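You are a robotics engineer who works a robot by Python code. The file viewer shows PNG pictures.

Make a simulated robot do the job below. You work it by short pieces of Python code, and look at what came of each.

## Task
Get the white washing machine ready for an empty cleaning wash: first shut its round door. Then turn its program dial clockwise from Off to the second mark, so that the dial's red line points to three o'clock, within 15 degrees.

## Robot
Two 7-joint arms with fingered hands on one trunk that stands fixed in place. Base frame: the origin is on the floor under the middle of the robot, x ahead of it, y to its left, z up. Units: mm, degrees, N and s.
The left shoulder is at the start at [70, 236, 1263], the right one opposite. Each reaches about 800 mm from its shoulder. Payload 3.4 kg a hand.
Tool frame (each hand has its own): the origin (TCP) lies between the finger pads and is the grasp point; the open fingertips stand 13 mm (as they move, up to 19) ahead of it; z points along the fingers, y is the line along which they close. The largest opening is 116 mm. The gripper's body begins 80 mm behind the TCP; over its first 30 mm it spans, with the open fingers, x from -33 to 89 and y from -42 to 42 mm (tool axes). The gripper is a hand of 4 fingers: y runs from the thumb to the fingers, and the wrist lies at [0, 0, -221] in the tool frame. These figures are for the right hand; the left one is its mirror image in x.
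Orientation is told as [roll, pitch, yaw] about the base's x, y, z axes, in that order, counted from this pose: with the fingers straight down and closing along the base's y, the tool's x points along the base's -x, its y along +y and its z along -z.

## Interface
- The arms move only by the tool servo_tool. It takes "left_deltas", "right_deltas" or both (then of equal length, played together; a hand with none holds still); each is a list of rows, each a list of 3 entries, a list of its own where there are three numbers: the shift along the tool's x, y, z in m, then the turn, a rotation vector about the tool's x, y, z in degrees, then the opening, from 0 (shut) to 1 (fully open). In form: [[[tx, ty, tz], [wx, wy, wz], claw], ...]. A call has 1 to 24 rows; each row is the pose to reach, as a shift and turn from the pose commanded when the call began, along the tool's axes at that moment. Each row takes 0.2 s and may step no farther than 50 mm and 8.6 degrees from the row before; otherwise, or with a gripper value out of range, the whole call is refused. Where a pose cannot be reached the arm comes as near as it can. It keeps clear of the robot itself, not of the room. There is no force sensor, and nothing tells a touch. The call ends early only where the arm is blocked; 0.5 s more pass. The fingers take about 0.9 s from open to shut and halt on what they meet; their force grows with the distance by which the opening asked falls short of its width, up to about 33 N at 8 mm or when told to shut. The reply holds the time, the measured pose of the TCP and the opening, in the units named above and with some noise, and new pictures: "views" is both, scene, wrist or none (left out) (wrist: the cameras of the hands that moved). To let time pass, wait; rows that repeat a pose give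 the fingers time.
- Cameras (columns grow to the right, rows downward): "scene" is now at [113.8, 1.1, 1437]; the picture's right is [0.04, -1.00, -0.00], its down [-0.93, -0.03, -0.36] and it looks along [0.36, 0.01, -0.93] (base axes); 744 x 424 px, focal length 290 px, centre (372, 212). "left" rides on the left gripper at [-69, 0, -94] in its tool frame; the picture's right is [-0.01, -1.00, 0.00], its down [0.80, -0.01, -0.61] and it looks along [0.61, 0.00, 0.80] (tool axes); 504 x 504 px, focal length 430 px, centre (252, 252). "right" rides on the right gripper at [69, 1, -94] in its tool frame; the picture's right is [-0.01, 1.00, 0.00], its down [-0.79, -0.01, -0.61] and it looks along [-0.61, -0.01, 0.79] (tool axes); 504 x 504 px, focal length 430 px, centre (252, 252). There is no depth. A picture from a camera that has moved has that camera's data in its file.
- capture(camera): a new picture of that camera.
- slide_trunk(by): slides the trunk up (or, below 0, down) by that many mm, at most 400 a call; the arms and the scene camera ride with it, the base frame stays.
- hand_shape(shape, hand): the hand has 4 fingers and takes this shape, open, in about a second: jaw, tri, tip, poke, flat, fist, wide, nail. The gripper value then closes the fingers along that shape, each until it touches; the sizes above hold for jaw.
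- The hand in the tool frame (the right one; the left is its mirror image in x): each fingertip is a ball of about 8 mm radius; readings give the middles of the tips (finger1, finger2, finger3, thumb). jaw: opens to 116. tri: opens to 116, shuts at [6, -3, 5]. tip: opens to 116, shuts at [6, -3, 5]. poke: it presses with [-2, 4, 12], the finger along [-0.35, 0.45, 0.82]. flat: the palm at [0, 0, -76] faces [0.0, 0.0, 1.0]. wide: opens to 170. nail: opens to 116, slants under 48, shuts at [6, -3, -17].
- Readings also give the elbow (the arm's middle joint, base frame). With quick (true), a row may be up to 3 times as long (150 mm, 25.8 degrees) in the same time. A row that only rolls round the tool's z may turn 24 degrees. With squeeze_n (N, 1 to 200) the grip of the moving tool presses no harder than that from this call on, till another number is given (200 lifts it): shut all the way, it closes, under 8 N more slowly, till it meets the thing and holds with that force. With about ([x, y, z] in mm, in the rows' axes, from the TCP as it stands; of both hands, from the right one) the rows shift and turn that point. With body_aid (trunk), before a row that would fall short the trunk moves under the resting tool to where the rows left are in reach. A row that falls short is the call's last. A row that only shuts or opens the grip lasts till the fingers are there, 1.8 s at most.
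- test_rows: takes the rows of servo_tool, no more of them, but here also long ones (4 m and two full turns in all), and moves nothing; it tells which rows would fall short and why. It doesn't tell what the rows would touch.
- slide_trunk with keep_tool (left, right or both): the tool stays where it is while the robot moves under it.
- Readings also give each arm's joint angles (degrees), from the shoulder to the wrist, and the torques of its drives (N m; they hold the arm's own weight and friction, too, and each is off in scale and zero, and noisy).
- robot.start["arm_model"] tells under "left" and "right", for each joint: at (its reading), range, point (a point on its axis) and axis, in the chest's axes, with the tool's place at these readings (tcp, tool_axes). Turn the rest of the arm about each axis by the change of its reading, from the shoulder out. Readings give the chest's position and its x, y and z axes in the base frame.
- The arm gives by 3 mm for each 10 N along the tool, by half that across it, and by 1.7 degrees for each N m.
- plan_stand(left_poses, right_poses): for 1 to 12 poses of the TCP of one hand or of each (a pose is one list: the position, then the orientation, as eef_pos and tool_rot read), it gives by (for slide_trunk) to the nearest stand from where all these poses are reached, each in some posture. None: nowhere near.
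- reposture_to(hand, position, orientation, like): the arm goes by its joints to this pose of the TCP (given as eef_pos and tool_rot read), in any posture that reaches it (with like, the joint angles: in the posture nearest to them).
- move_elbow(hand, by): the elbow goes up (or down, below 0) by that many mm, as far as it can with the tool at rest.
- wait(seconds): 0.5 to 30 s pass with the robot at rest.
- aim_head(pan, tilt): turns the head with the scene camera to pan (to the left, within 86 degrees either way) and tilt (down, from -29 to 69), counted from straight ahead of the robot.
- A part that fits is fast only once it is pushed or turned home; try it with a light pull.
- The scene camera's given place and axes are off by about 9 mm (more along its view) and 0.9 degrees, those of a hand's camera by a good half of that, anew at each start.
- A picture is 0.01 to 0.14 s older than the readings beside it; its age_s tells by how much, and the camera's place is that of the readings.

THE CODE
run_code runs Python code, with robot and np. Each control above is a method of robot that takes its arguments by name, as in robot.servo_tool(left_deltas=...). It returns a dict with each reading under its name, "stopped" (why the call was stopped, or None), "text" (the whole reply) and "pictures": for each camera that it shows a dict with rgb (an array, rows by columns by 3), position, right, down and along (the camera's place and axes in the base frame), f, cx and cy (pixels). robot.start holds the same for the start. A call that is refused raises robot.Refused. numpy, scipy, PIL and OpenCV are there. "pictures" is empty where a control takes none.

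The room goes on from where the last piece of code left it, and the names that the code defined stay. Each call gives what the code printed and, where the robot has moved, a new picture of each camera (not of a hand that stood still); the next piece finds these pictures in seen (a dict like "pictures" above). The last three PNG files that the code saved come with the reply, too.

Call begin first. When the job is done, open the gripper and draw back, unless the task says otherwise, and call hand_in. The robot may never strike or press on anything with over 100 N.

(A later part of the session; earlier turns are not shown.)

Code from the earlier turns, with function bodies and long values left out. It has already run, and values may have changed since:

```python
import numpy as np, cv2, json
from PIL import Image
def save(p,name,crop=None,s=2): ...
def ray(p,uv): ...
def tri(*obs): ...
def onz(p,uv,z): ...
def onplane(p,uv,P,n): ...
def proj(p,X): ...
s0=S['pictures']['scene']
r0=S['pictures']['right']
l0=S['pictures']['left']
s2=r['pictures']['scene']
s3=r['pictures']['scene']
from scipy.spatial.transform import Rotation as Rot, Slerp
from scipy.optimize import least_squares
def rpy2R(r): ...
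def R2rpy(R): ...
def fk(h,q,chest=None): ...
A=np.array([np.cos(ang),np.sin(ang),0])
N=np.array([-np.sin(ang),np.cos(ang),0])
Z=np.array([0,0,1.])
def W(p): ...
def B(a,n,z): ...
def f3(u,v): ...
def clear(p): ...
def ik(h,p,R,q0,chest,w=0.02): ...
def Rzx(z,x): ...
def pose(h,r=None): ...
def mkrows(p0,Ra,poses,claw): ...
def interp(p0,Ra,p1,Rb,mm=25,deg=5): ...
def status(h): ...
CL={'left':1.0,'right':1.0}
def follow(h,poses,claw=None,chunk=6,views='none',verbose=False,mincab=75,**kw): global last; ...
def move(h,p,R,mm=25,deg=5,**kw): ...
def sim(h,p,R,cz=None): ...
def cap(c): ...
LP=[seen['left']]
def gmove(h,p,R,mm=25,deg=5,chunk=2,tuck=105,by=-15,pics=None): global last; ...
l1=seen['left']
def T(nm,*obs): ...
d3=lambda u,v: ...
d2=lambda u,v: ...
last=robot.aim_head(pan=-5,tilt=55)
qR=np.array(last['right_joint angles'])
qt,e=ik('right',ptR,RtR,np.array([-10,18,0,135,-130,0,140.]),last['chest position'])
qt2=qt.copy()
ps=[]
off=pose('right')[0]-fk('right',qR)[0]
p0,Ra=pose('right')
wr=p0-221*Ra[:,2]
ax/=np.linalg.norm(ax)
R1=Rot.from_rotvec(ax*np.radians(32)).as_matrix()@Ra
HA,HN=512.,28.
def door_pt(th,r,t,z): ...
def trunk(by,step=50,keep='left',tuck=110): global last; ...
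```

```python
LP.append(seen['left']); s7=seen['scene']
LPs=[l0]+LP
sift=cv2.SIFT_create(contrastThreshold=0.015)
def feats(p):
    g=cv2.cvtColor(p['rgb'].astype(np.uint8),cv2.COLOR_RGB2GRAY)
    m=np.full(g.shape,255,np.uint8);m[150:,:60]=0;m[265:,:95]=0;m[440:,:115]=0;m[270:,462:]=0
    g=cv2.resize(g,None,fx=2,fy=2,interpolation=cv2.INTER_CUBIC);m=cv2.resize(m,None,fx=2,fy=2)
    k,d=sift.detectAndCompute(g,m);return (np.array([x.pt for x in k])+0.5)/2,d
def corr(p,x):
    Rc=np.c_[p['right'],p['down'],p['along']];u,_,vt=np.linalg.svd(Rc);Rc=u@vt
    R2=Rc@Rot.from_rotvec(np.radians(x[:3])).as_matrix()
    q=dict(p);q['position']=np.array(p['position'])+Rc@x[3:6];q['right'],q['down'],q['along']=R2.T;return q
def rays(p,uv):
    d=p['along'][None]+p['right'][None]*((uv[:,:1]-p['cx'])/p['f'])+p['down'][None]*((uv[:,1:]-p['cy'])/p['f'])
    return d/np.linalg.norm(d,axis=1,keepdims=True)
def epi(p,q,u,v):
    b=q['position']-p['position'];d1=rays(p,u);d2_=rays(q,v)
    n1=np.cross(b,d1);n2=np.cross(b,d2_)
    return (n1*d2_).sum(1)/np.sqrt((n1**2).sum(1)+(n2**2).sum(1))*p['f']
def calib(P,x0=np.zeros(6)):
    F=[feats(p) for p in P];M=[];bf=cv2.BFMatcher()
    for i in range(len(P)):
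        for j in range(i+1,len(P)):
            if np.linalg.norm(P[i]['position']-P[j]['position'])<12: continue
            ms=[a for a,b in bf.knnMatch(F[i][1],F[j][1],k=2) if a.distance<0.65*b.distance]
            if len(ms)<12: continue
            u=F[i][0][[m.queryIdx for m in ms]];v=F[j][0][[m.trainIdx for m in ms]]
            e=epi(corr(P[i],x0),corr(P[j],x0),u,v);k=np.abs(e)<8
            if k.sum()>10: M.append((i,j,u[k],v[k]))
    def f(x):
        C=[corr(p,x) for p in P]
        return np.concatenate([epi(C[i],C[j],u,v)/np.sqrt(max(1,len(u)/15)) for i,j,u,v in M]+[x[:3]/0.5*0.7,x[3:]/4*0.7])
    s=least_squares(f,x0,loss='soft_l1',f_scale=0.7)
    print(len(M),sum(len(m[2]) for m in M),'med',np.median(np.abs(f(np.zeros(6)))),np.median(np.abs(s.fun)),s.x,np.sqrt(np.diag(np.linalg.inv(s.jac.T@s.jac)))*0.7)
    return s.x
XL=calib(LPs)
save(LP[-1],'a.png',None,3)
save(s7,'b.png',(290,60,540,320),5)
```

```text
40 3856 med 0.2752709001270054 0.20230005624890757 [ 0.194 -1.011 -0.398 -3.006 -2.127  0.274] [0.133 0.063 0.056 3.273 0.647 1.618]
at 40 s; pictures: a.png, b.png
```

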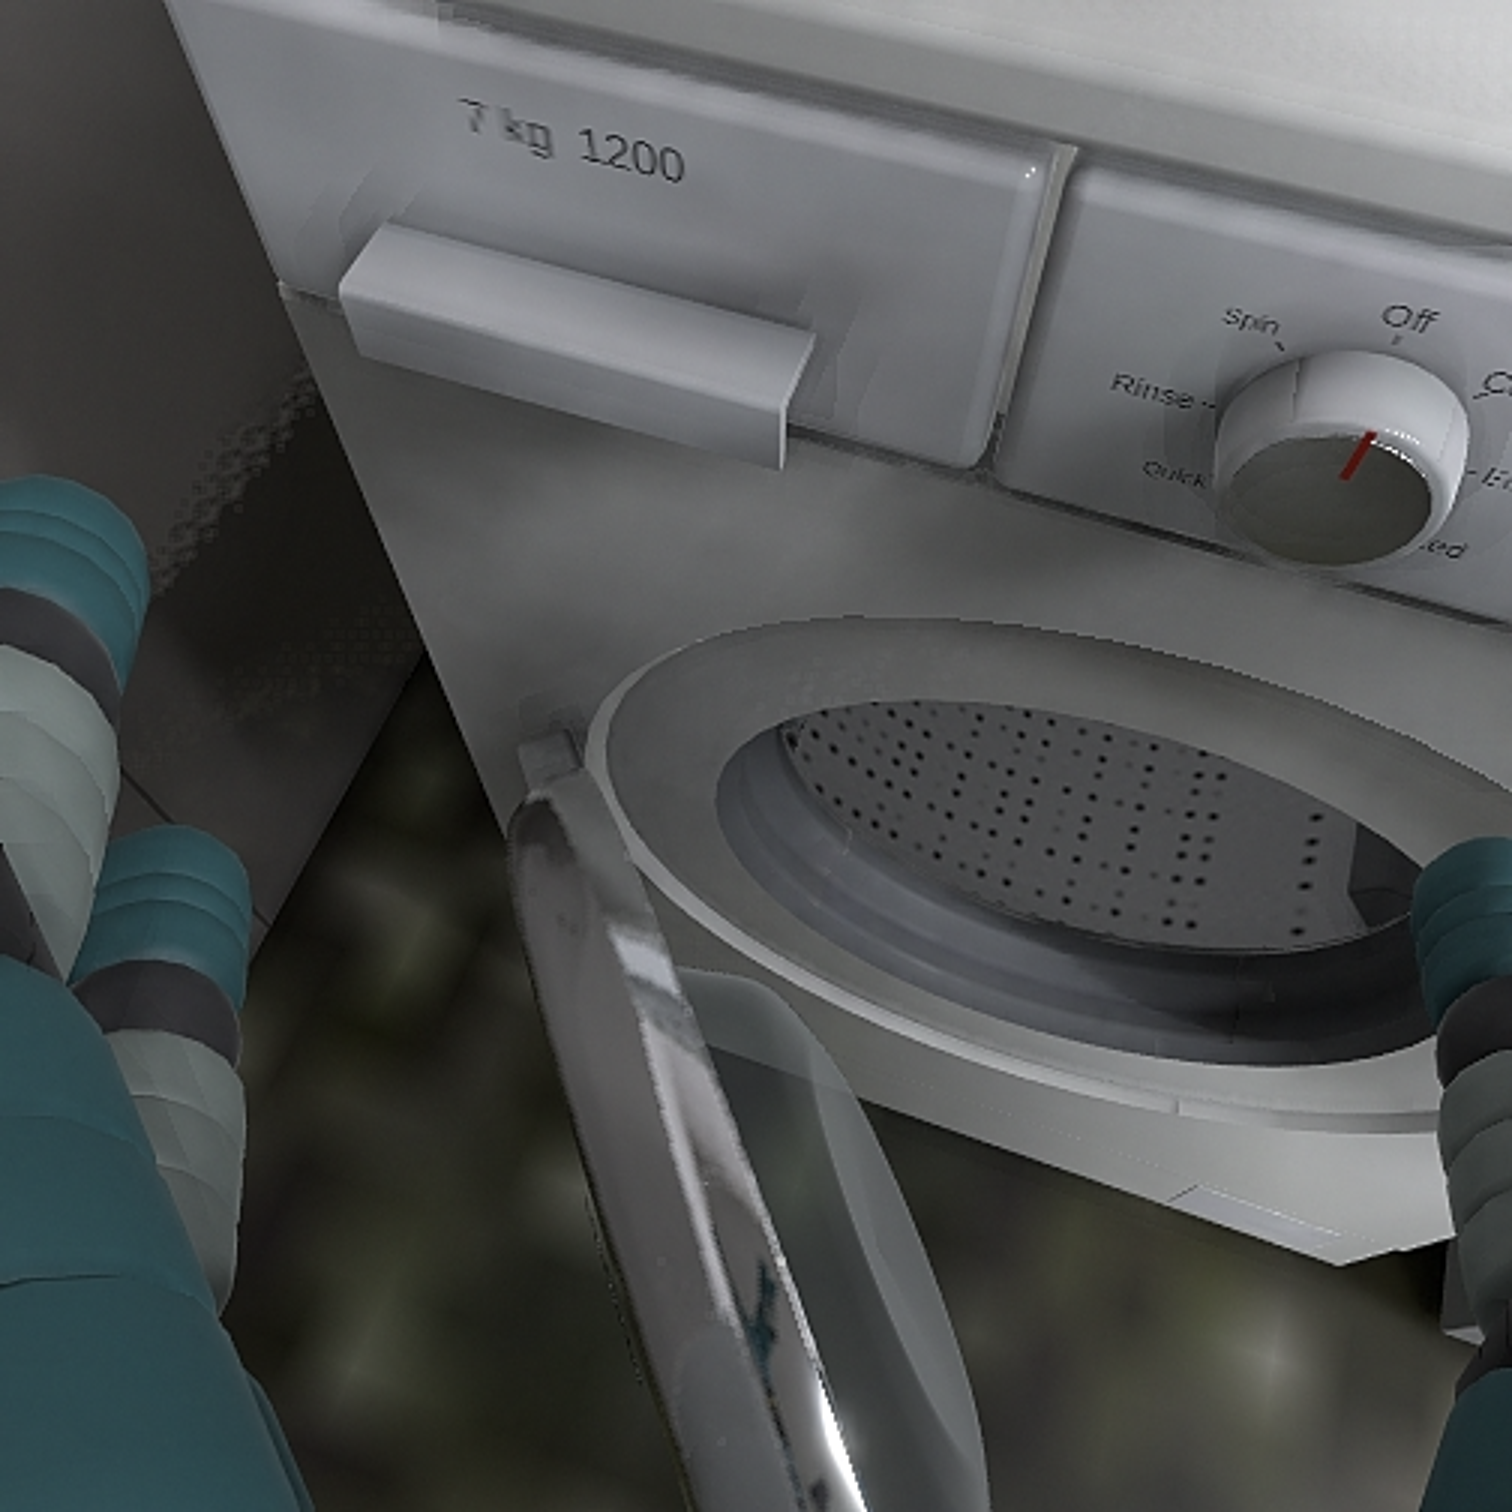

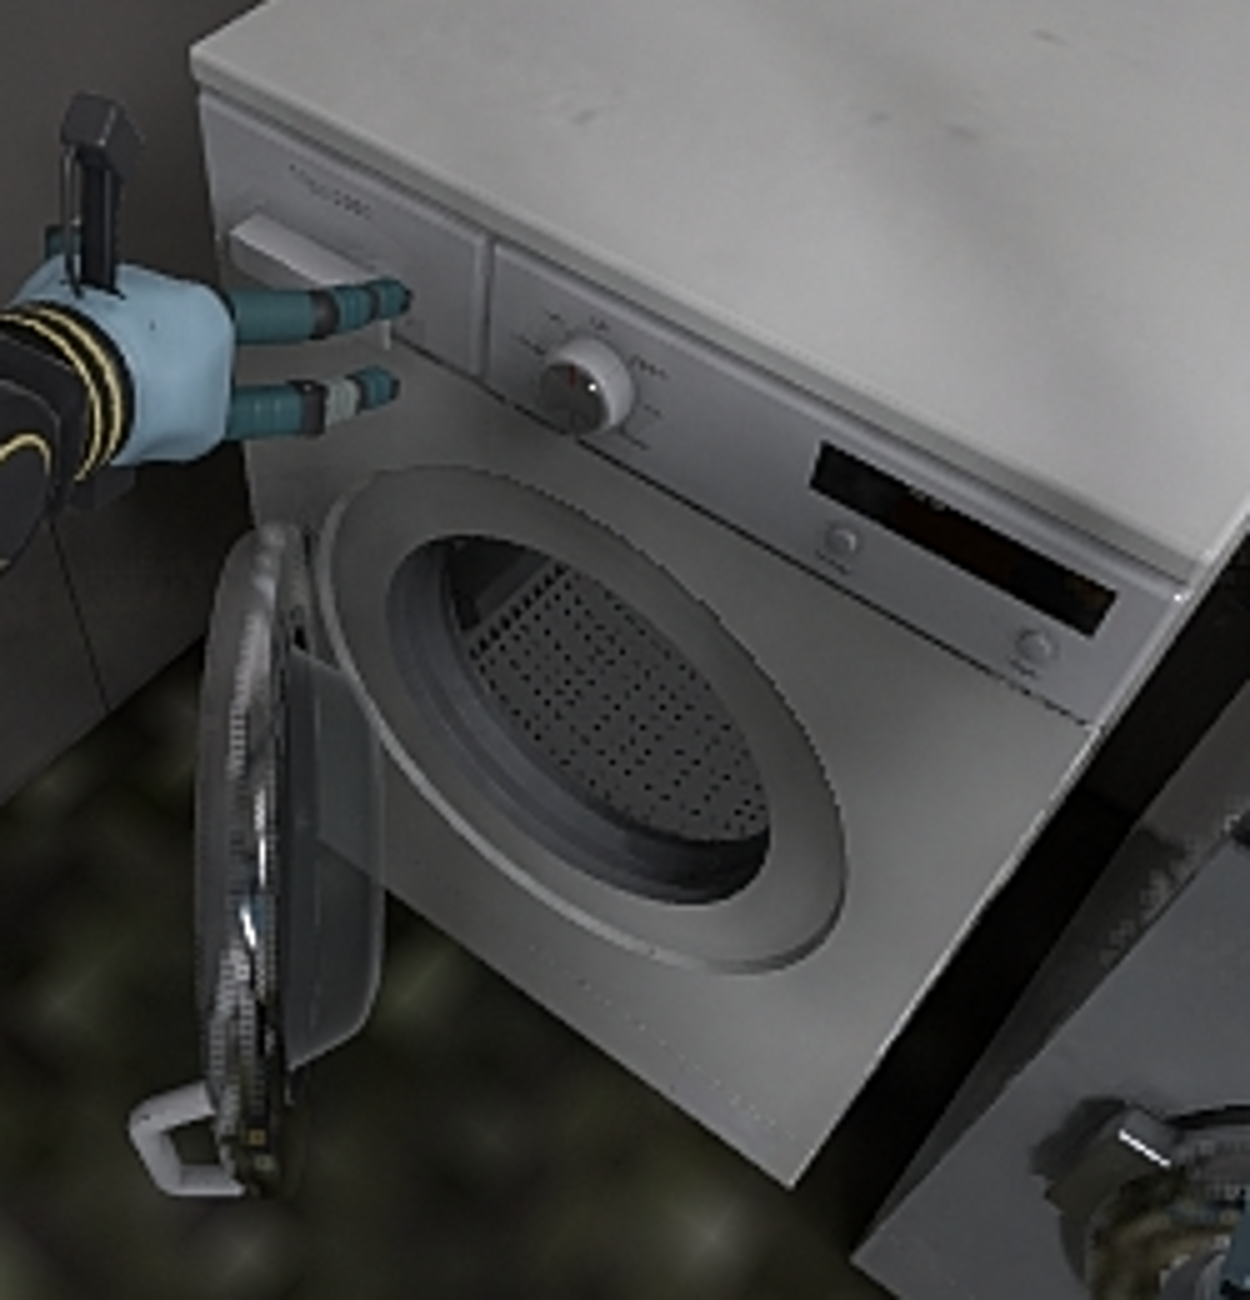

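```python
l2=LP[10] if len(LP)>10 else LP[-1]
l2=LP[-1]
f7=lambda u,v:(290+u/5,60+v/5)
OBS={
'br':[('L',l1,d3(1256,1146)),('L',LP[3],d2(803,371)),('L',LP[5],d2(795,590)),('L',l2,d3(1340,1265)),('R',r0,(207,47)),('S',s0,(451.75,237.5)),('S',s3,f3(803,1088)),('S',s7,f7(792,1188))],
'dryer':[('L',l1,d3(1350,1197)),('L',LP[3],d2(846,414)),('L',LP[5],d2(848,626)),('R',r0,(186,11)),('S',s3,f3(851,1150)),('S',s7,f7(851,1258))],
'redtop':[('L',l1,d3(1102,397)),('L',LP[5],d2(791,57)),('L',l2,d3(1372,432)),('R',r0,d2(800,877)),('S',s7,f7(572,367))],
'redbot':[('L',l1,d3(1092,433)),('L',LP[5],d2(781,85)),('L',l2,d3(1346,479)),('R',r0,d2(792,853))],
'Off':[('L',l1,d3(1123,303)),('L',l2,d3(1409,319)),('R',r0,d2(772,918)),('S',s7,f7(599,323))],
'Cotton':[('L',l1,d3(1233,355)),('L',LP[5],d2(889,38)),('R',r0,d2(727,873)),('S',s7,f7(648,368))],
'drawer':[('L',l1,d3(646,460)),('L',l2,d3(781,469)),('L',LP[5],d2(468,67)),('S',s3,f3(443,375)),('S',s7,f7(386,348))],
'drawer2':[('L',l1,d3(259,335)),('L',l2,d3(340,288)),('S',s3,f3(300,270)),('S',s7,f7(230,234))],
'slottop':[('L',l1,d3(845,185)),('L',l2,d3(1067,147)),('S',s3,f3(533,290)),('S',s7,f7(493,236))],
'slotbot':[('L',l1,d3(822,452)),('L',l2,d3(990,474)),('L',LP[5],d2(592,78)),('S',s7,f7(485,383))],
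'ringmark':[('L',l1,d3(1085,1008)),('L',l2,d3(1177,1106)),('R',r0,d2(541,288)),('L',LP[3],d2(739,253)),('L',LP[5],d2(704,491))],
'panelL':[('L',l1,d3(204,330)),('L',l2,d3(280,283))],
'power':[('R',r0,(269,339)),('S',s7,f7(842,541)),('S',s0,(476.2,130))],
'start':[('R',r0,d2(351,549)),('S',s7,f7(1035,645))],
'panelR':[('R',r0,d2(272,448)),('S',s7,f7(1094,728))],
'disp':[('R',r0,(291,402)),('S',s7,f7(824,440))],
'cab':[('L',l0,(143,43)),('L',LP[3],d2(262,705)),('S',s0,(297,273)),('S',s2,d2(678,703)),('S',s7,(273,366))],
'hinge':[('L',l1,d3(453,727)),('L',l2,d3(517,745)),('L',LP[5],d2(314,253))],
}
def ba(OBS):
    names=list(OBS);X0=np.array([tri(*[(p,uv) for c,p,uv in OBS[n]])[0] for n in names])
    def f(x):
        cx={'L':x[:6],'R':x[6:12],'S':x[12:18]};X=x[18:].reshape(-1,3);r=[]
        for n,P in zip(names,X):
            for c,p,uv in OBS[n]: r+=list((proj(corr(p,cx[c]),P)-uv)/0.7)
        r+=list((x[:6]-XL)/np.array([.2,.15,.15,3.3,1.5,2.5]))+list(x[6:12]/np.array([.5,.5,.5,3,3,5]))+list(x[12:18]/np.array([.8,.8,.8,6,6,9]))
        return np.array(r)
    s=least_squares(f,np.r_[XL,np.zeros(12),X0.ravel()],loss='soft_l1')
    print('rms',np.sqrt(np.mean(s.fun**2)),s.x[:6],s.x[6:12],s.x[12:18])
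    X=s.x[18:].reshape(-1,3)
    for n,P in zip(names,X): print(n,P.round(1),W(P).round(1))
    return {'left':s.x[:6],'right':s.x[6:12],'scene':s.x[12:18]},dict(zip(names,X))
CX,PT=ba(OBS)
```

```text
rms 0.5536925305801134 [ 0.196 -1.016 -0.293 -4.462 -1.771 -1.016] [ 1.041  0.168  0.2    0.549 -4.053 -0.74 ] [-0.888 -0.721  0.184 -0.502  1.651  2.101]
br [ 510.1 -363.3   18.3] [-4.3  2.5 18.3]
dryer [ 443.7 -401.3   18.5] [-78.4  22.   18.5]
redtop [ 704.9 -133.3  800.5] [295.7  30.  800.5]
redbot [ 704.1 -133.4  787.1] [295.1  30.5 787.1]
Off [ 719.2 -147.5  813. ] [296.    9.9 813. ]
Cotton [ 696.8 -169.6  802.9] [264.5   9.8 802.9]
drawer [791.1 -40.8 744. ] [422.1  35.6 744. ]
drawer2 [874.6  44.7 768. ] [541.5  38.1 768. ]
slottop [778.6 -99.  827.9] [372.3   2.8 827.9]
slotbot [775.8 -96.5 729.4] [372.1   6.5 729.4]
ringmark [ 640.6 -234.5  241.9] [178.9   2.9 241.9]
panelL [927.   57.9 732. ] [588.2  10.8 732. ]
power [ 608.9 -257.1  761.3] [140.5   9.  761.3]
start [ 535.9 -331.9  759.1] [ 36.    6.8 759.1]
panelR [ 513.2 -367.6  719.9] [ -5.2  -2.7 719.9]
disp [ 627.5 -240.8  812.7] [165.2   7.6 812.7]
cab [304.2 390.7  13.3] [377.2 684.7  13.3]
hinge [900.7  38.5 469.7] [555.9  15.3 469.7]
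at 40 s; pictures: none, as the robot has not moved
```

```python
cL=lambda p:corr(p,CX['left']);cR=lambda p:corr(p,CX['right']);cS=lambda p:corr(p,CX['scene'])
pts=[W(onplane(cS(s7),f7(*uv),B(0,3,0),N)) for uv in ((440,465),(322,560),(385,750),(520,885),(740,973),(846,870),(770,690),(600,525))]
pts+=[W(onplane(cL(LP[5]),d2(*uv),B(0,3,0),N)) for uv in ((520,169),(362,250),(700,497),(830,505),(968,420),(900,297),(750,205))]
pts=np.array(pts)
s=least_squares(lambda x:np.hypot(pts[:,0]-x[0],pts[:,2]-x[1])-x[2],[290,450,220]);print(s.x,s.fun.round(1))
RC=s.x
def clear(p):
    v=np.array(p[:2])-np.array([290,370]);a=v@A[:2];n=v@N[:2]
    cab=np.hypot(min(a,0),min(n,0)) if (a<0 or n<0) else -min(a,n)
    w=W(p); dn=w[1]; dz=w[2]-860
    mach=np.hypot(max(dn,0),max(dz,0)) if (dn>0 or dz>0) else max(dn,dz)
    return cab,mach
HA,HN=545.,15.
def overlay(p,curves,name,s=2,crop=None):
    im=cv2.resize(p['rgb'].astype(np.uint8),None,fx=s,fy=s,interpolation=cv2.INTER_CUBIC)
    for c,col in curves:
        for X in c:
            if (X-p['position'])@p['along']>10:
                u=proj(p,X)*s;cv2.circle(im,(int(u[0]),int(u[1])),1,col,-1)
    if crop: im=im[crop[1]*s:crop[3]*s,crop[0]*s:crop[2]*s]
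    Image.fromarray(im).save(name)
def doorcurves(th,Rd=222,ts=(-8,30)):
    return [([door_pt(th,HA-RC[0]+Rd*np.cos(f),t,RC[1]+Rd*np.sin(f))[0] for f in np.linspace(0,2*np.pi,120)],col) for t,col in zip(ts,((255,0,0),(0,255,0),(0,100,255)))]
overlay(cL(LP[5]),doorcurves(50),'a.png')
overlay(cS(s7),doorcurves(50),'b.png',5,(290,120,480,320))
overlay(cL(LP[3]),doorcurves(50),'c.png')
```

```text
[294.142 433.498 236.23 ] [-1.  -3.7  8.4 -0.1 -7.8 -3.2 -4.6 -0.6 -2.7 -6.1  5.1 -1.   2.2  6.
  8.9]
at 40 s; pictures: a.png, b.png, c.png
```

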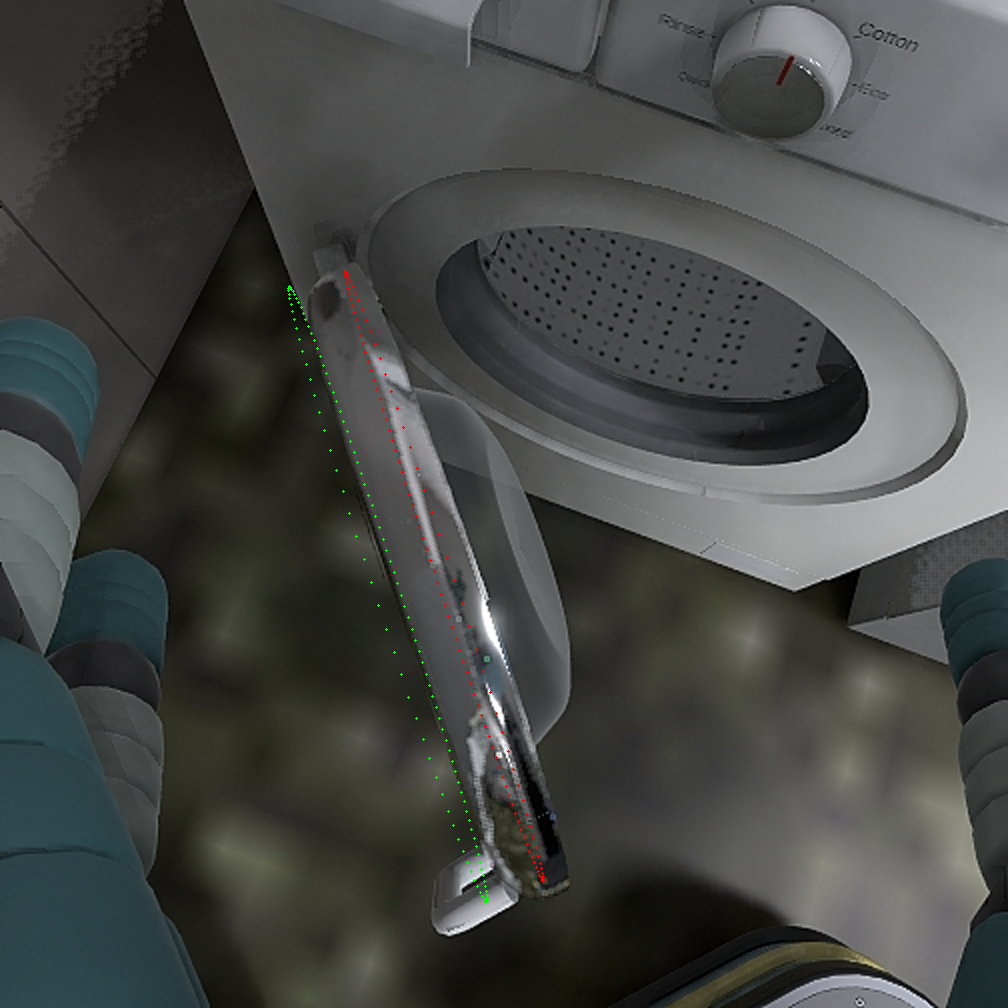

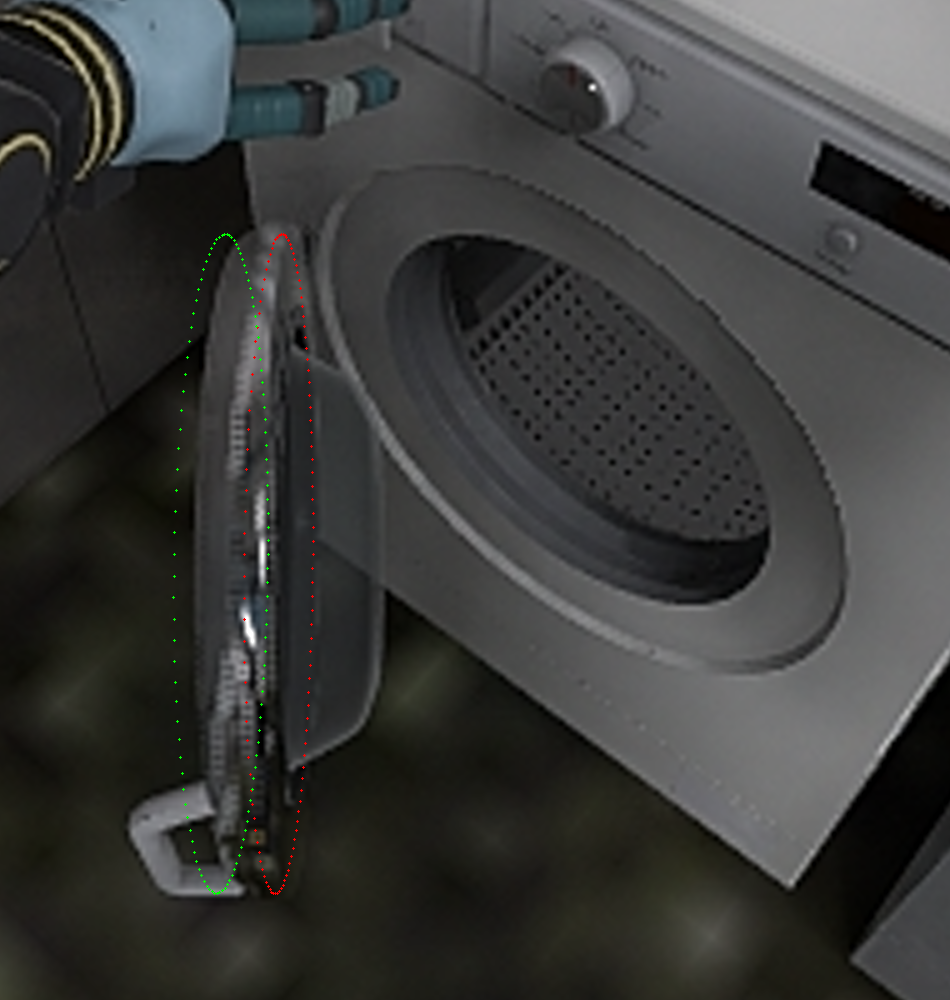

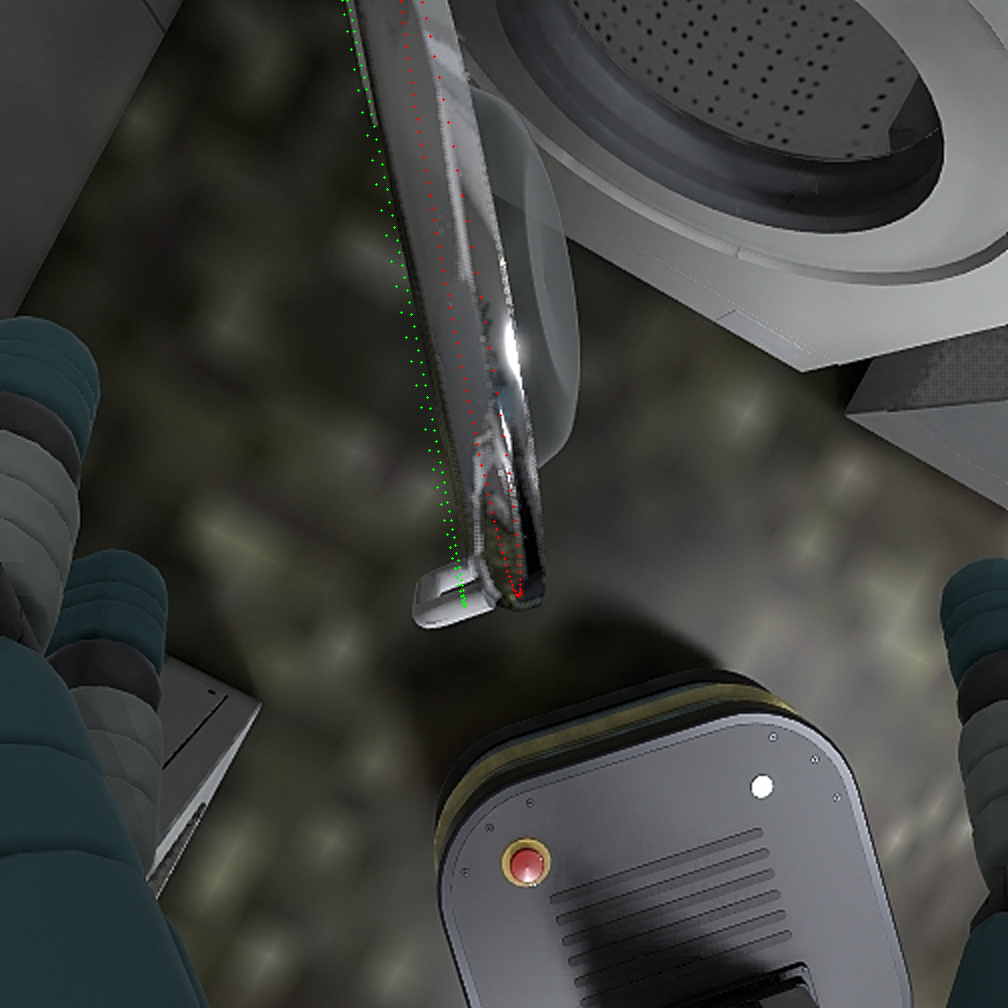

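```python
def armclear(h='left'):
    pts=fk(h,last[h+'_joint angles'])[2]
    return round(min(clear(pts[3]+(pts[5]-pts[3])*t)[0] for t in np.linspace(0,1,11)))
def gmove(h,p,R,mm=25,deg=5,chunk=2,tuck=125,by=-12,pics=None,quiet=False):
    global last
    p0,Ra=pose(h);ps=interp(p0,Ra,np.array(p,float),R,mm,deg)
    for i in range(0,len(ps),chunk):
        if armclear(h)<tuck:
            last=robot.move_elbow(hand=h,by=by)
        if not follow(h,ps[i:i+chunk],chunk=chunk,mincab=80): return False
        if not quiet: print('  el',last[h+'_elbow'],armclear(h))
        if armclear(h)<80: print('HALT arm');status(h);return False
        if pics is not None: pics.append(cap(h))
    status(h);return True
Rp=Rzx([0.38,-0.60,-0.70],-Z)
CL['left']=0.0
ok=gmove('left',[560,130,790],Rp,pics=LP)
if ok: trunk(-100,tuck=125)
```

```text
el [201.5, 289.3, 878.7] 111
  el [189.7, 294.8, 872.7] 104
  el [178.9, 297.7, 870.0] 91
  el [180.0, 282.5, 868.2] 92
left tcp [561.6, 131.7, 792.9] W [379.3 319.5 792.9] rot [0.1, -45.5, -57.6] gap 0.2 
   q [18.3, 10.5, -4.0, 93.4, 47.1, -81.1, 41.1] tq [5.78, 1.42, 3.5, 3.63, 0.46, 0.5, -0.25] 
   elbow [180.0, 282.5, 868.2] [140. 695.] wrist [202. 486.] cz 1114.6 stopped None
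 cz 1064.4 el [195.5, 284.1, 826.2] [128. 685.] [561.2, 131.5, 793.3] None
 cz 1013.5 el [216.9, 285.9, 786.8] [111. 671.] [561.7, 131.7, 793.1] None
left tcp [561.7, 131.7, 793.1] W [379.3 319.4 793.1] rot [0.0, -45.5, -57.6] gap 0.2 
   q [27.0, 10.7, -2.9, 101.3, 47.7, -94.1, 51.3] tq [5.68, 1.0, 3.42, 3.05, 0.33, 0.7, -0.25] 
   elbow [216.9, 285.9, 786.8] [111. 671.] wrist [204. 485.] cz 1013.5 stopped None
right tcp [406.9, -268.8, 1116.4] W [ -11.8  142.2 1116.4] rot [174.2, 26.7, 0.7] gap 116.0 
   q [-4.2, -9.1, 15.6, 138.4, -42.7, 30.4, 140.8] tq [4.85, -0.43, -0.89, 3.95, 0.17, 0.18, -0.02] 
   elbow [76.8, -203.3, 740.2] [612. 420.] wrist [661. 206.] cz 1013.5 stopped None
at 52 s; pictures: scene, right, left
```

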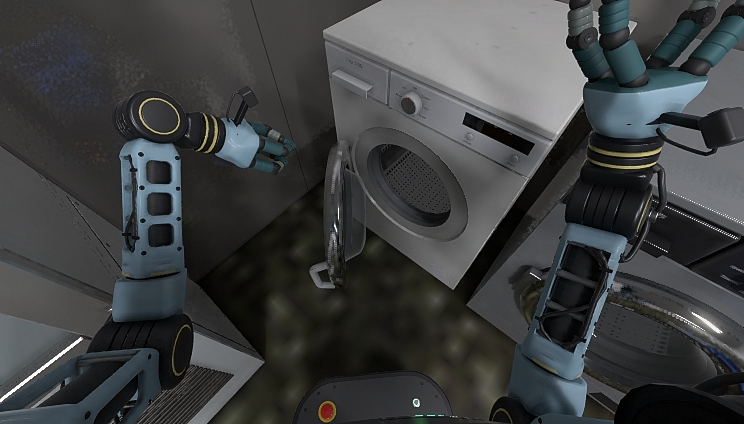

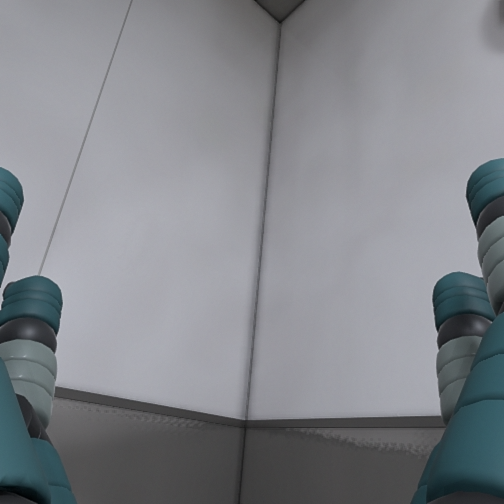

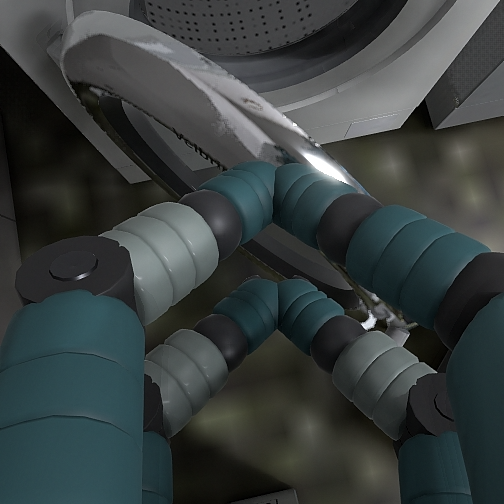

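```python
s8=seen['scene'];LP.append(seen['left'])
last=robot.hand_shape(shape='fist',hand='left');print(last['left_fingertips'],last['left_finger_gap'])
CL['left']=1.0
Rp=Rzx([0.48,-0.52,-0.70],-Z)
gmove('left',[540,125,760],Rp)
print(last['left_fingertips'],last['left_finger_gap'],armclear())
```

```text
[[-19.0, -20.4, -4.2], [19.7, 4.5, 11.1], [19.2, -4.5, 10.3], [-18.5, -25.7, 13.5]] 0.2
  el [185.4, 279.6, 766.5] 103
  el [172.7, 274.5, 756.8] 109
left tcp [540.1, 124.8, 757.7] W [359.1 329.6 757.7] rot [-0.2, -45.4, -47.1] gap 0.2 
   q [15.7, 8.6, -4.4, 111.2, 38.1, -87.6, 59.7] tq [4.8, -0.57, 2.44, 3.35, 0.21, 0.72, -0.17] 
   elbow [172.7, 274.5, 756.8] [151. 694.] wrist [190. 493.] cz 1013.5 stopped None
[[-18.9, -30.0, -19.9], [18.9, 4.5, -0.3], [18.9, -3.3, -3.0], [-18.5, -36.8, 11.8]] 0.2 109
at 57 s; pictures: scene, left
```

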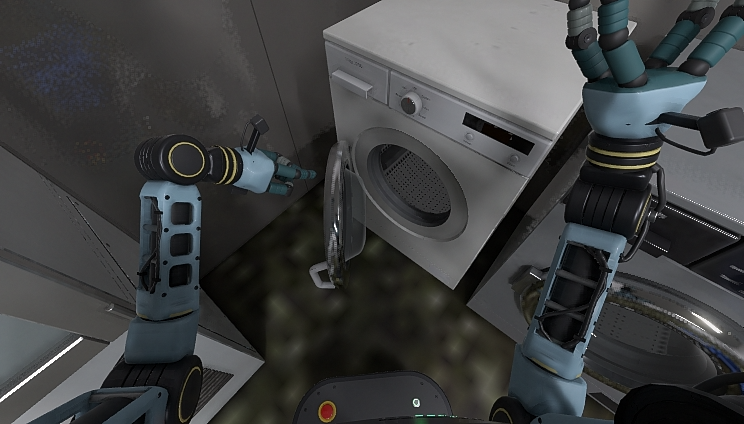

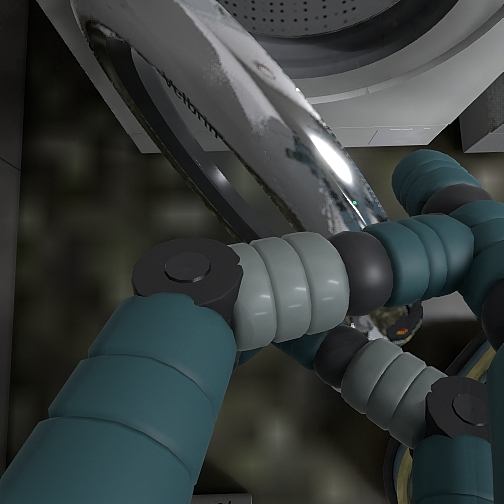

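```python
last=robot.hand_shape(shape='jaw',hand='left');last=robot.wait(seconds=0.6);print(last['left_fingertips'],last['left_finger_gap'])
l3=cap('left');LP.append(l3)
def doorcurves(th,rt=((226,-20),(190,20),(150,15))):
    return [([door_pt(th,HA-RC[0]+Rd*np.cos(f),t,RC[1]+Rd*np.sin(f))[0] for f in np.linspace(0,2*np.pi,160)],col) for (Rd,t),col in zip(rt,((255,0,0),(0,255,0),(0,100,255)))]
overlay(cL(l3),doorcurves(49.5),'a.png',2)
```

```text
[[-19.5, 65.0, 4.6], [19.0, 64.6, 5.2], [19.1, -65.5, 5.0], [-19.0, -65.4, 4.9]] 115.4
at 58 s; pictures: scene, left, a.png
```

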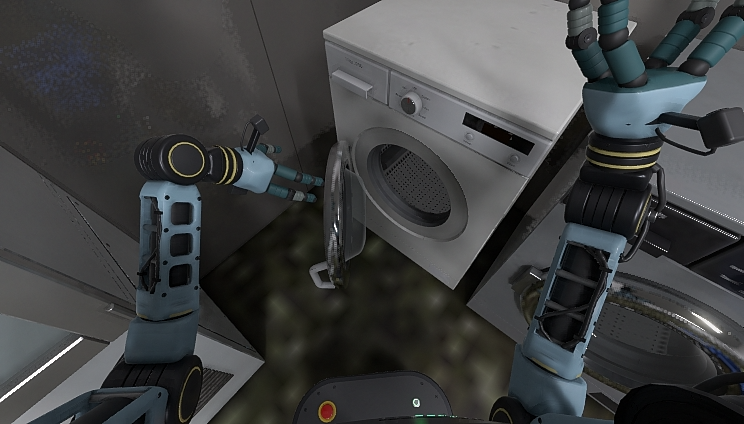

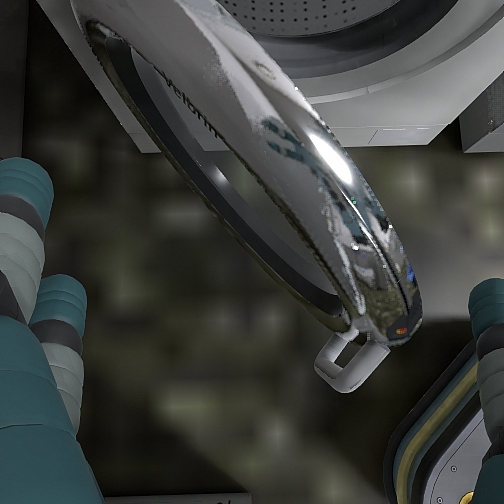

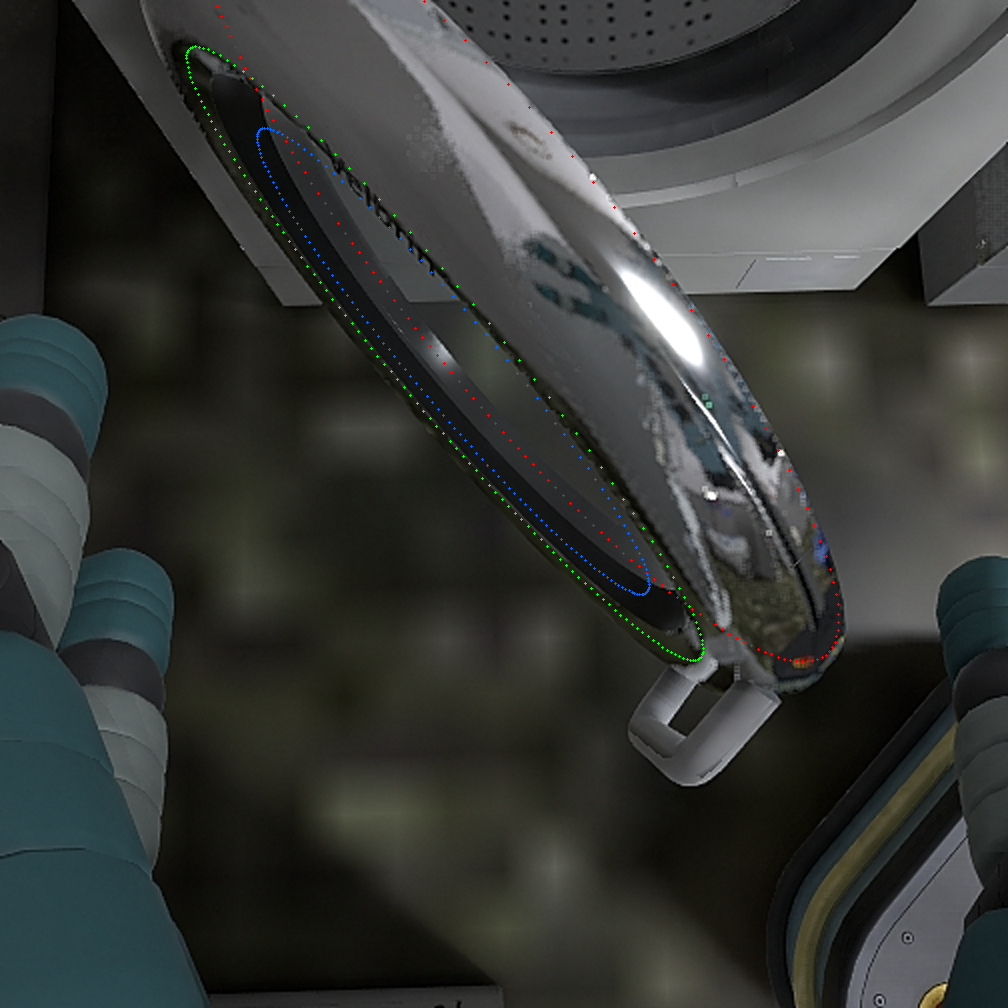

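```python
def pushpose(th,gap=0,r=395,z=555):
    c,e,m=door_pt(th,r,20+gap,z)
    k=np.clip((th-4)/45,0,1)
    pitch=np.radians(6+38*k); yaw=np.radians(-45.5-2*k)
    R=Rzx([np.cos(yaw)*np.cos(pitch),np.sin(yaw)*np.cos(pitch),-np.sin(pitch)],-Z)
    tips=np.array([[-19,8,5],[-19,-8,5],[19,8,5],[19,-8,5.]])@R.T
    d=(tips@m).min()-8
    return c-R@np.array([-19*k,0,5.])+m*((R@np.array([-19*k,0,5.]))@m-d),R
for cz in (880,820,760):
  ch=[2.4,-1.3,cz];q=np.array(last['left_joint angles'])
  for th in (54,45,35,25,15,8,0,-3):
    p,R=pushpose(th)
    q,er=ik('left',p,R,q,ch);pts=fk('left',q,ch)[2]
    print(cz,th,p.round(0),q.round(0),round(er,1),'el',pts[3].round(0),np.round(clear(pts[3])),'wr',pts[5].round(0),np.round(clear(pts[5])))
```

```text
880 54 [498. 142. 545.] [  0.  10.  -1. 112.  40. -77.  50.] 0.0 el [ 99. 281. 611.] [198. 750.] wr [390. 260. 699.] [149. 531.]
880 45 [488.  79. 545.] [ -3.   4.  -8. 115.  33. -71.  53.] 0.0 el [ 85. 251. 606.] [229. 739.] wr [374. 203. 689.] [187. 501.]
880 35 [490.   8. 547.] [ -5.  -2. -15. 111.  29. -58.  52.] 0.0 el [ 72. 216. 606.] [264. 723.] wr [362. 145. 665.] [236. 469.]
880 25 [504. -62. 549.] [ -4.  -9. -20. 102.  29. -44.  48.] 0.0 el [ 77. 183. 610.] [283. 696.] wr [364.  85. 638.] [295. 424.]
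880 15 [ 529. -130.  552.] [  3. -13. -25.  86.  35. -28.  42.] 0.0 el [108. 160. 618.] [278. 658.] wr [380.  23. 610.] [358. 369.]
880 8 [ 553. -175.  554.] [ 14. -12. -35.  69.  49. -12.  38.] 0.0 el [158. 162. 630.] [246. 624.] wr [401. -19. 590.] [404. 325.]
880 0 [ 587. -221.  556.] [ 37. -14. -59.  42.  50.  10.  66.] 0.0 el [237. 146. 681.] [230. 557.] wr [433. -64. 579.] [457. 270.]
880 -3 [ 600. -236.  556.] [ 46. -21. -68.  25.  48.  17.  81.] 0.0 el [252. 112. 716.] [261. 522.] wr [446. -79. 579.] [476. 250.]
820 54 [498. 142. 545.] [  5.  10.  -1. 119.  41. -86.  57.] 0.0 el [123. 284. 555.] [180. 736.] wr [390. 260. 699.] [149. 531.]
820 45 [488.  79. 545.] [  2.   5.  -9. 121.  33. -80.  60.] 0.0 el [109. 255. 549.] [209. 725.] wr [374. 203. 689.] [187. 501.]
820 35 [490.   8. 547.] [ -1.  -1. -16. 119.  27. -67.  60.] 0.0 el [ 92. 221. 546.] [246. 712.] wr [362. 145. 665.] [236. 469.]
820 25 [504. -62. 549.] [ -1.  -8. -23. 110.  23. -53.  58.] 0.0 el [ 90. 186. 550.] [271. 689.] wr [364.  85. 638.] [295. 424.]
820 15 [ 529. -130.  552.] [  3. -14. -27.  96.  24. -37.  54.] 0.0 el [110. 156. 560.] [280. 653.] wr [380.  23. 610.] [358. 369.]
820 8 [ 553. -175.  554.] [ 11. -17. -30.  81.  30. -23.  51.] 0.0 el [143. 143. 572.] [271. 621.] wr [401. -19. 590.] [404. 325.]
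820 0 [ 587. -221.  556.] [ 25. -19. -36.  60.  39.  -9.  51.] 0.0 el [199. 130. 602.] [256. 573.] wr [433. -64. 579.] [457. 270.]
820 -3 [ 600. -236.  556.] [ 32. -20. -40.  50.  43.  -4.  53.] 0.0 el [223. 124. 621.] [255. 551.] wr [446. -79. 579.] [476. 250.]
760 54 [498. 142. 545.] [ 13.  11.  -0. 123.  42. -96.  63.] 0.0 el [157. 285. 504.] [154. 713.] wr [390. 260. 699.] [149. 531.]
760 45 [488.  79. 545.] [ 10.   6.  -9. 126.  34. -90.  67.] 0.0 el [145. 258. 497.] [182. 702.] wr [374. 203. 689.] [187. 502.]
760 35 [490.   8. 547.] [  6.  -0. -18. 124.  26. -77.  68.] 0.0 el [125. 225. 491.] [219. 692.] wr [362. 145. 665.] [236. 469.]
760 25 [504. -62. 549.] [  5.  -7. -25. 117.  20. -62.  68.] 0.0 el [118. 191. 493.] [248. 673.] wr [364.  85. 638.] [295. 424.]
760 15 [ 529. -130.  552.] [  7. -14. -29. 103.  17. -45.  66.] 0.0 el [129. 158. 503.] [267. 642.] wr [380.  23. 610.] [358. 369.]
760 8 [ 553. -175.  554.] [ 13. -18. -31.  90.  19. -32.  64.] 0.0 el [150. 138. 516.] [271. 613.] wr [401. -19. 590.] [404. 325.]
760 0 [ 587. -221.  556.] [ 23. -23. -31.  71.  22. -20.  63.] 0.0 el [190. 116. 543.] [273. 569.] wr [433. -64. 579.] [457. 270.]
760 -3 [ 600. -236.  556.] [ 29. -23. -33.  62.  21. -16.  68.] 0.0 el [212. 114. 558.] [268. 552.] wr [446. -79. 579.] [476. 250.]
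at 58 s; pictures: none, as the robot has not moved
```

```python
CL['left']=0.0
p,R=pushpose(49.5,gap=38);print(p)
gmove('left',[p[0],p[1],p[2]+213],R,mm=12,tuck=105)
trunk(-120,step=60,keep=None)
last=robot.aim_head(pan=-5,tilt=42)
```

```text
[494.631 149.128 544.806]
  el [155.7, 280.4, 753.5] 103
  el [138.3, 285.9, 751.4] 98
  el [128.7, 288.6, 749.6] 93
left tcp [493.7, 149.9, 757.6] W [343.6 380.  757.6] rot [-0.1, -46.0, -47.5] gap 0.0 
   q [6.2, 11.2, 0.7, 121.6, 42.1, -89.3, 58.5] tq [3.44, 1.81, 3.18, 3.18, 0.31, 0.69, -0.24] 
   elbow [128.7, 288.6, 749.6] [172. 735.] wrist [139. 543.] cz 1013.5 stopped None
 cz 953.5 el [129.0, 290.0, 687.3] [171. 736.] [494.1, 150.3, 697.5] None
 cz 894.1 el [128.0, 288.9, 631.8] [172. 736.] [494.5, 150.7, 638.2] None
left tcp [494.5, 150.7, 638.2] W [344.7 380.1 638.2] rot [-0.1, -46.0, -47.5] gap 0.0 
   q [6.3, 11.1, 1.0, 121.6, 42.1, -89.5, 58.3] tq [3.6, 0.64, 2.76, 2.94, 0.23, 0.75, -0.25] 
   elbow [128.0, 288.9, 631.8] [172. 736.] wrist [139. 541.] cz 894.1 stopped None
right tcp [406.4, -267.5, 997.9] W [-11.2 143.5 997.9] rot [174.2, 26.7, 0.7] gap 116.0 
   q [-4.2, -9.0, 15.6, 138.2, -42.4, 30.4, 140.6] tq [3.85, -0.8, -0.51, 3.98, 0.18, 0.2, 0.01] 
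   elbow [76.5, -200.3, 624.0] [609. 423.] wrist [663. 196.] cz 894.1 stopped None
at 67 s; pictures: scene, right, left
```

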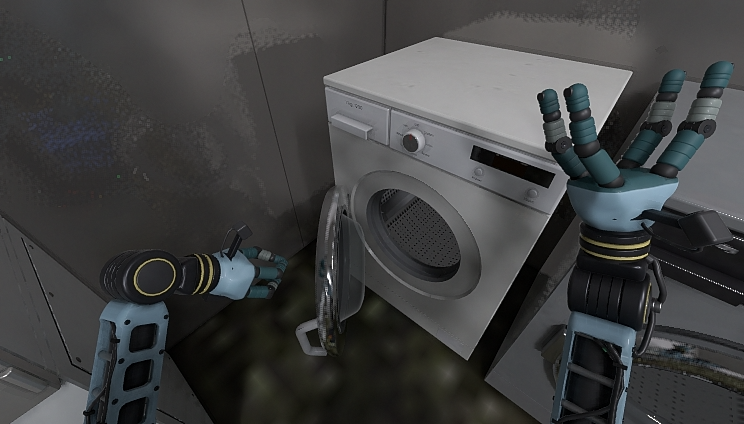

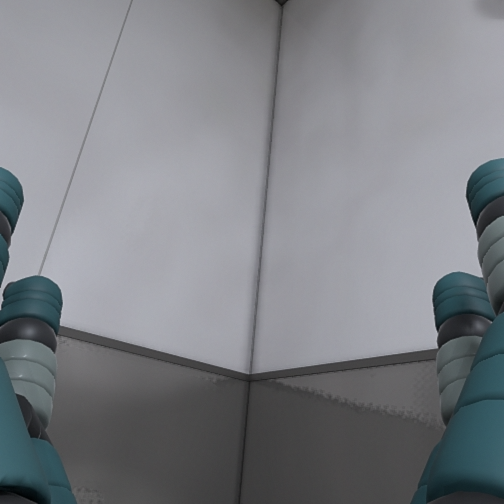

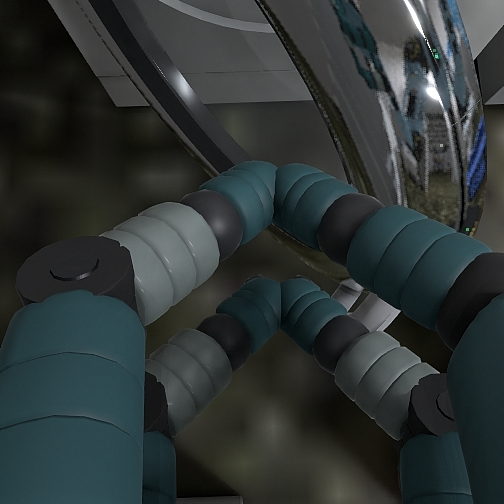

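```python
s9=seen['scene']
def D(th,X):
    c,e,m=door_pt(th,0,0,0);v=X-c;return np.array([v@e,v@m,X[2]]).round(1)
for nm,o in dict(top=[(cL(l3),d2(690,770)),(cS(s9),(301,330)),(cS(s7),f7(140,1120))],bot=[(cL(l3),d2(640,730)),(cS(s9),(310,351)),(cS(s7),f7(172,1185))]).items():
    x,e=tri(*o);print(nm,x,D(49.5,x),e)
overlay(cS(s9),doorcurves(49.5),'a.png',4,(230,150,500,380))
```

```text
top [437.444 129.954 499.954] [462.7  59.2 500. ] [1.1, 3.5, 2.8]
bot [440.977 130.182 376.616] [459.2  59.7 376.6] [1.0, 3.4, 2.4]
at 67 s; pictures: a.png
```

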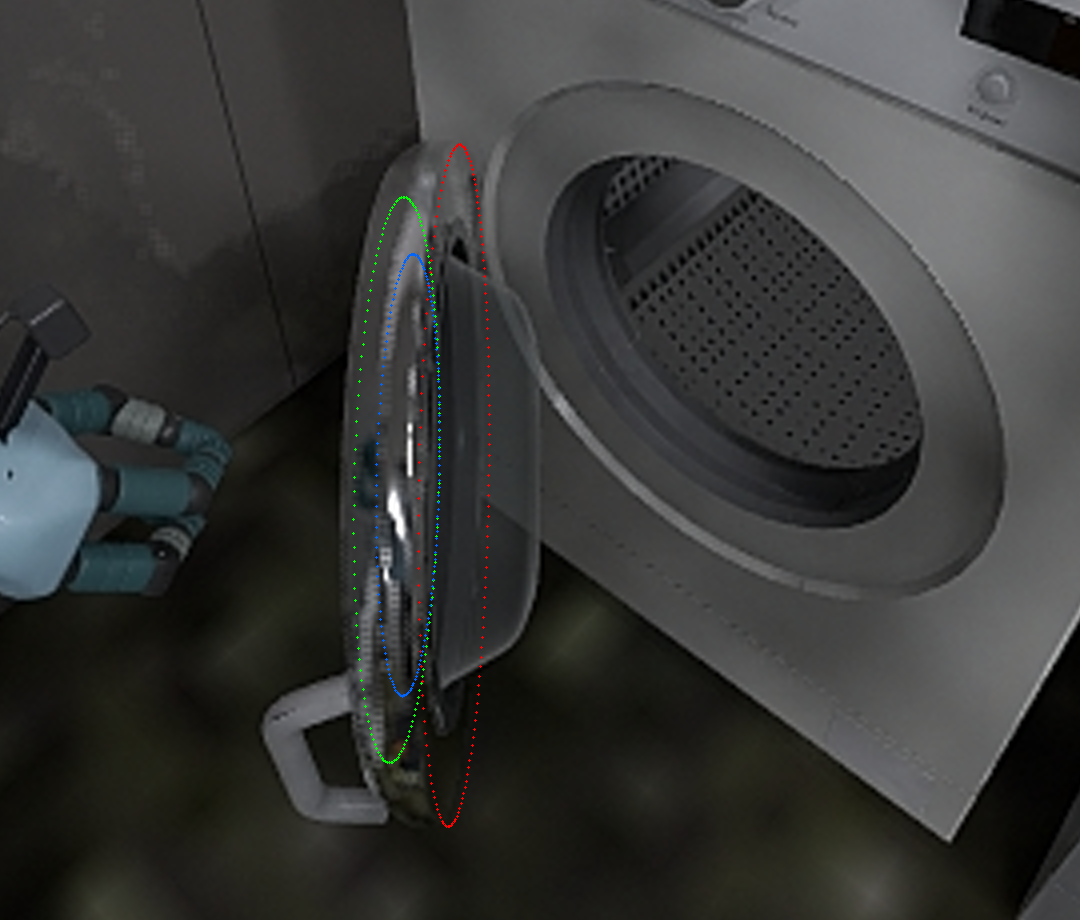

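```python
trunk(-78,step=80,keep=None)
PP=lambda th,gap=0:pushpose(th,gap,388,570)
p,R=PP(49.5,12);move('left',p,R,mm=10)
tq0=last['left_joint torques']
follow('left',[PP(49.5,6),PP(49.5)]+[PP(t) for t in np.arange(48.5,35,-1.25)],chunk=7,verbose=True)
```

```text
cz 815.9 el [128.6, 286.3, 552.6] [174. 733.] [494.4, 150.9, 559.2] None
left tcp [494.4, 150.9, 559.2] W [344.8 380.3 559.2] rot [-0.1, -46.0, -47.5] gap 0.0 
   q [6.4, 11.1, 0.9, 121.5, 42.1, -89.5, 58.4] tq [3.42, 0.67, 2.71, 3.05, 0.26, 0.71, -0.26] 
   elbow [128.6, 286.3, 552.6] [174. 733.] wrist [138. 542.] cz 815.9 stopped None
right tcp [406.9, -268.6, 918.4] W [-11.6 142.4 918.4] rot [174.2, 26.7, 0.7] gap 116.0 
   q [-4.1, -8.9, 15.6, 138.3, -42.7, 30.2, 140.9] tq [4.32, -0.83, -0.74, 4.0, 0.05, 0.1, -0.04] 
   elbow [80.1, -203.3, 542.8] [611. 418.] wrist [662. 197.] cz 815.9 stopped None
left tcp [498.1, 120.7, 560.1] W [326.3 356.1 560.1] rot [0.3, -46.1, -47.7] gap 0.0 
   q [7.6, 9.0, -3.8, 121.0, 37.9, -88.1, 60.9] tq [3.65, -0.26, 2.3, 3.63, 0.14, 0.7, -0.22] 
   elbow [132.0, 276.5, 551.6] [178. 724.] wrist [163. 518.] cz 816.0 stopped None
left tcp [496.4, 71.2, 560.5] W [290.4 322.  560.5] rot [0.4, -50.3, -47.2] gap 0.0 
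   q [5.2, 4.7, -10.1, 121.9, 32.0, -81.6, 63.1] tq [3.38, -1.99, 1.72, 3.59, 0.16, 0.79, -0.19] 
   elbow [122.6, 257.3, 547.0] [198. 717.] wrist [195. 494.] cz 816.0 stopped None
left tcp [496.1, 14.4, 562.6] W [250.3 281.7 562.6] rot [0.0, -57.0, -47.2] gap 0.0 
   q [2.3, -0.1, -16.1, 120.5, 27.6, -71.8, 62.9] tq [3.72, -3.63, 0.76, 3.85, 0.2, 0.83, -0.15] 
   elbow [108.3, 226.6, 541.5] [230. 705.] wrist [231. 470.] cz 816.0 stopped None
at 74 s; pictures: scene, right, left
```

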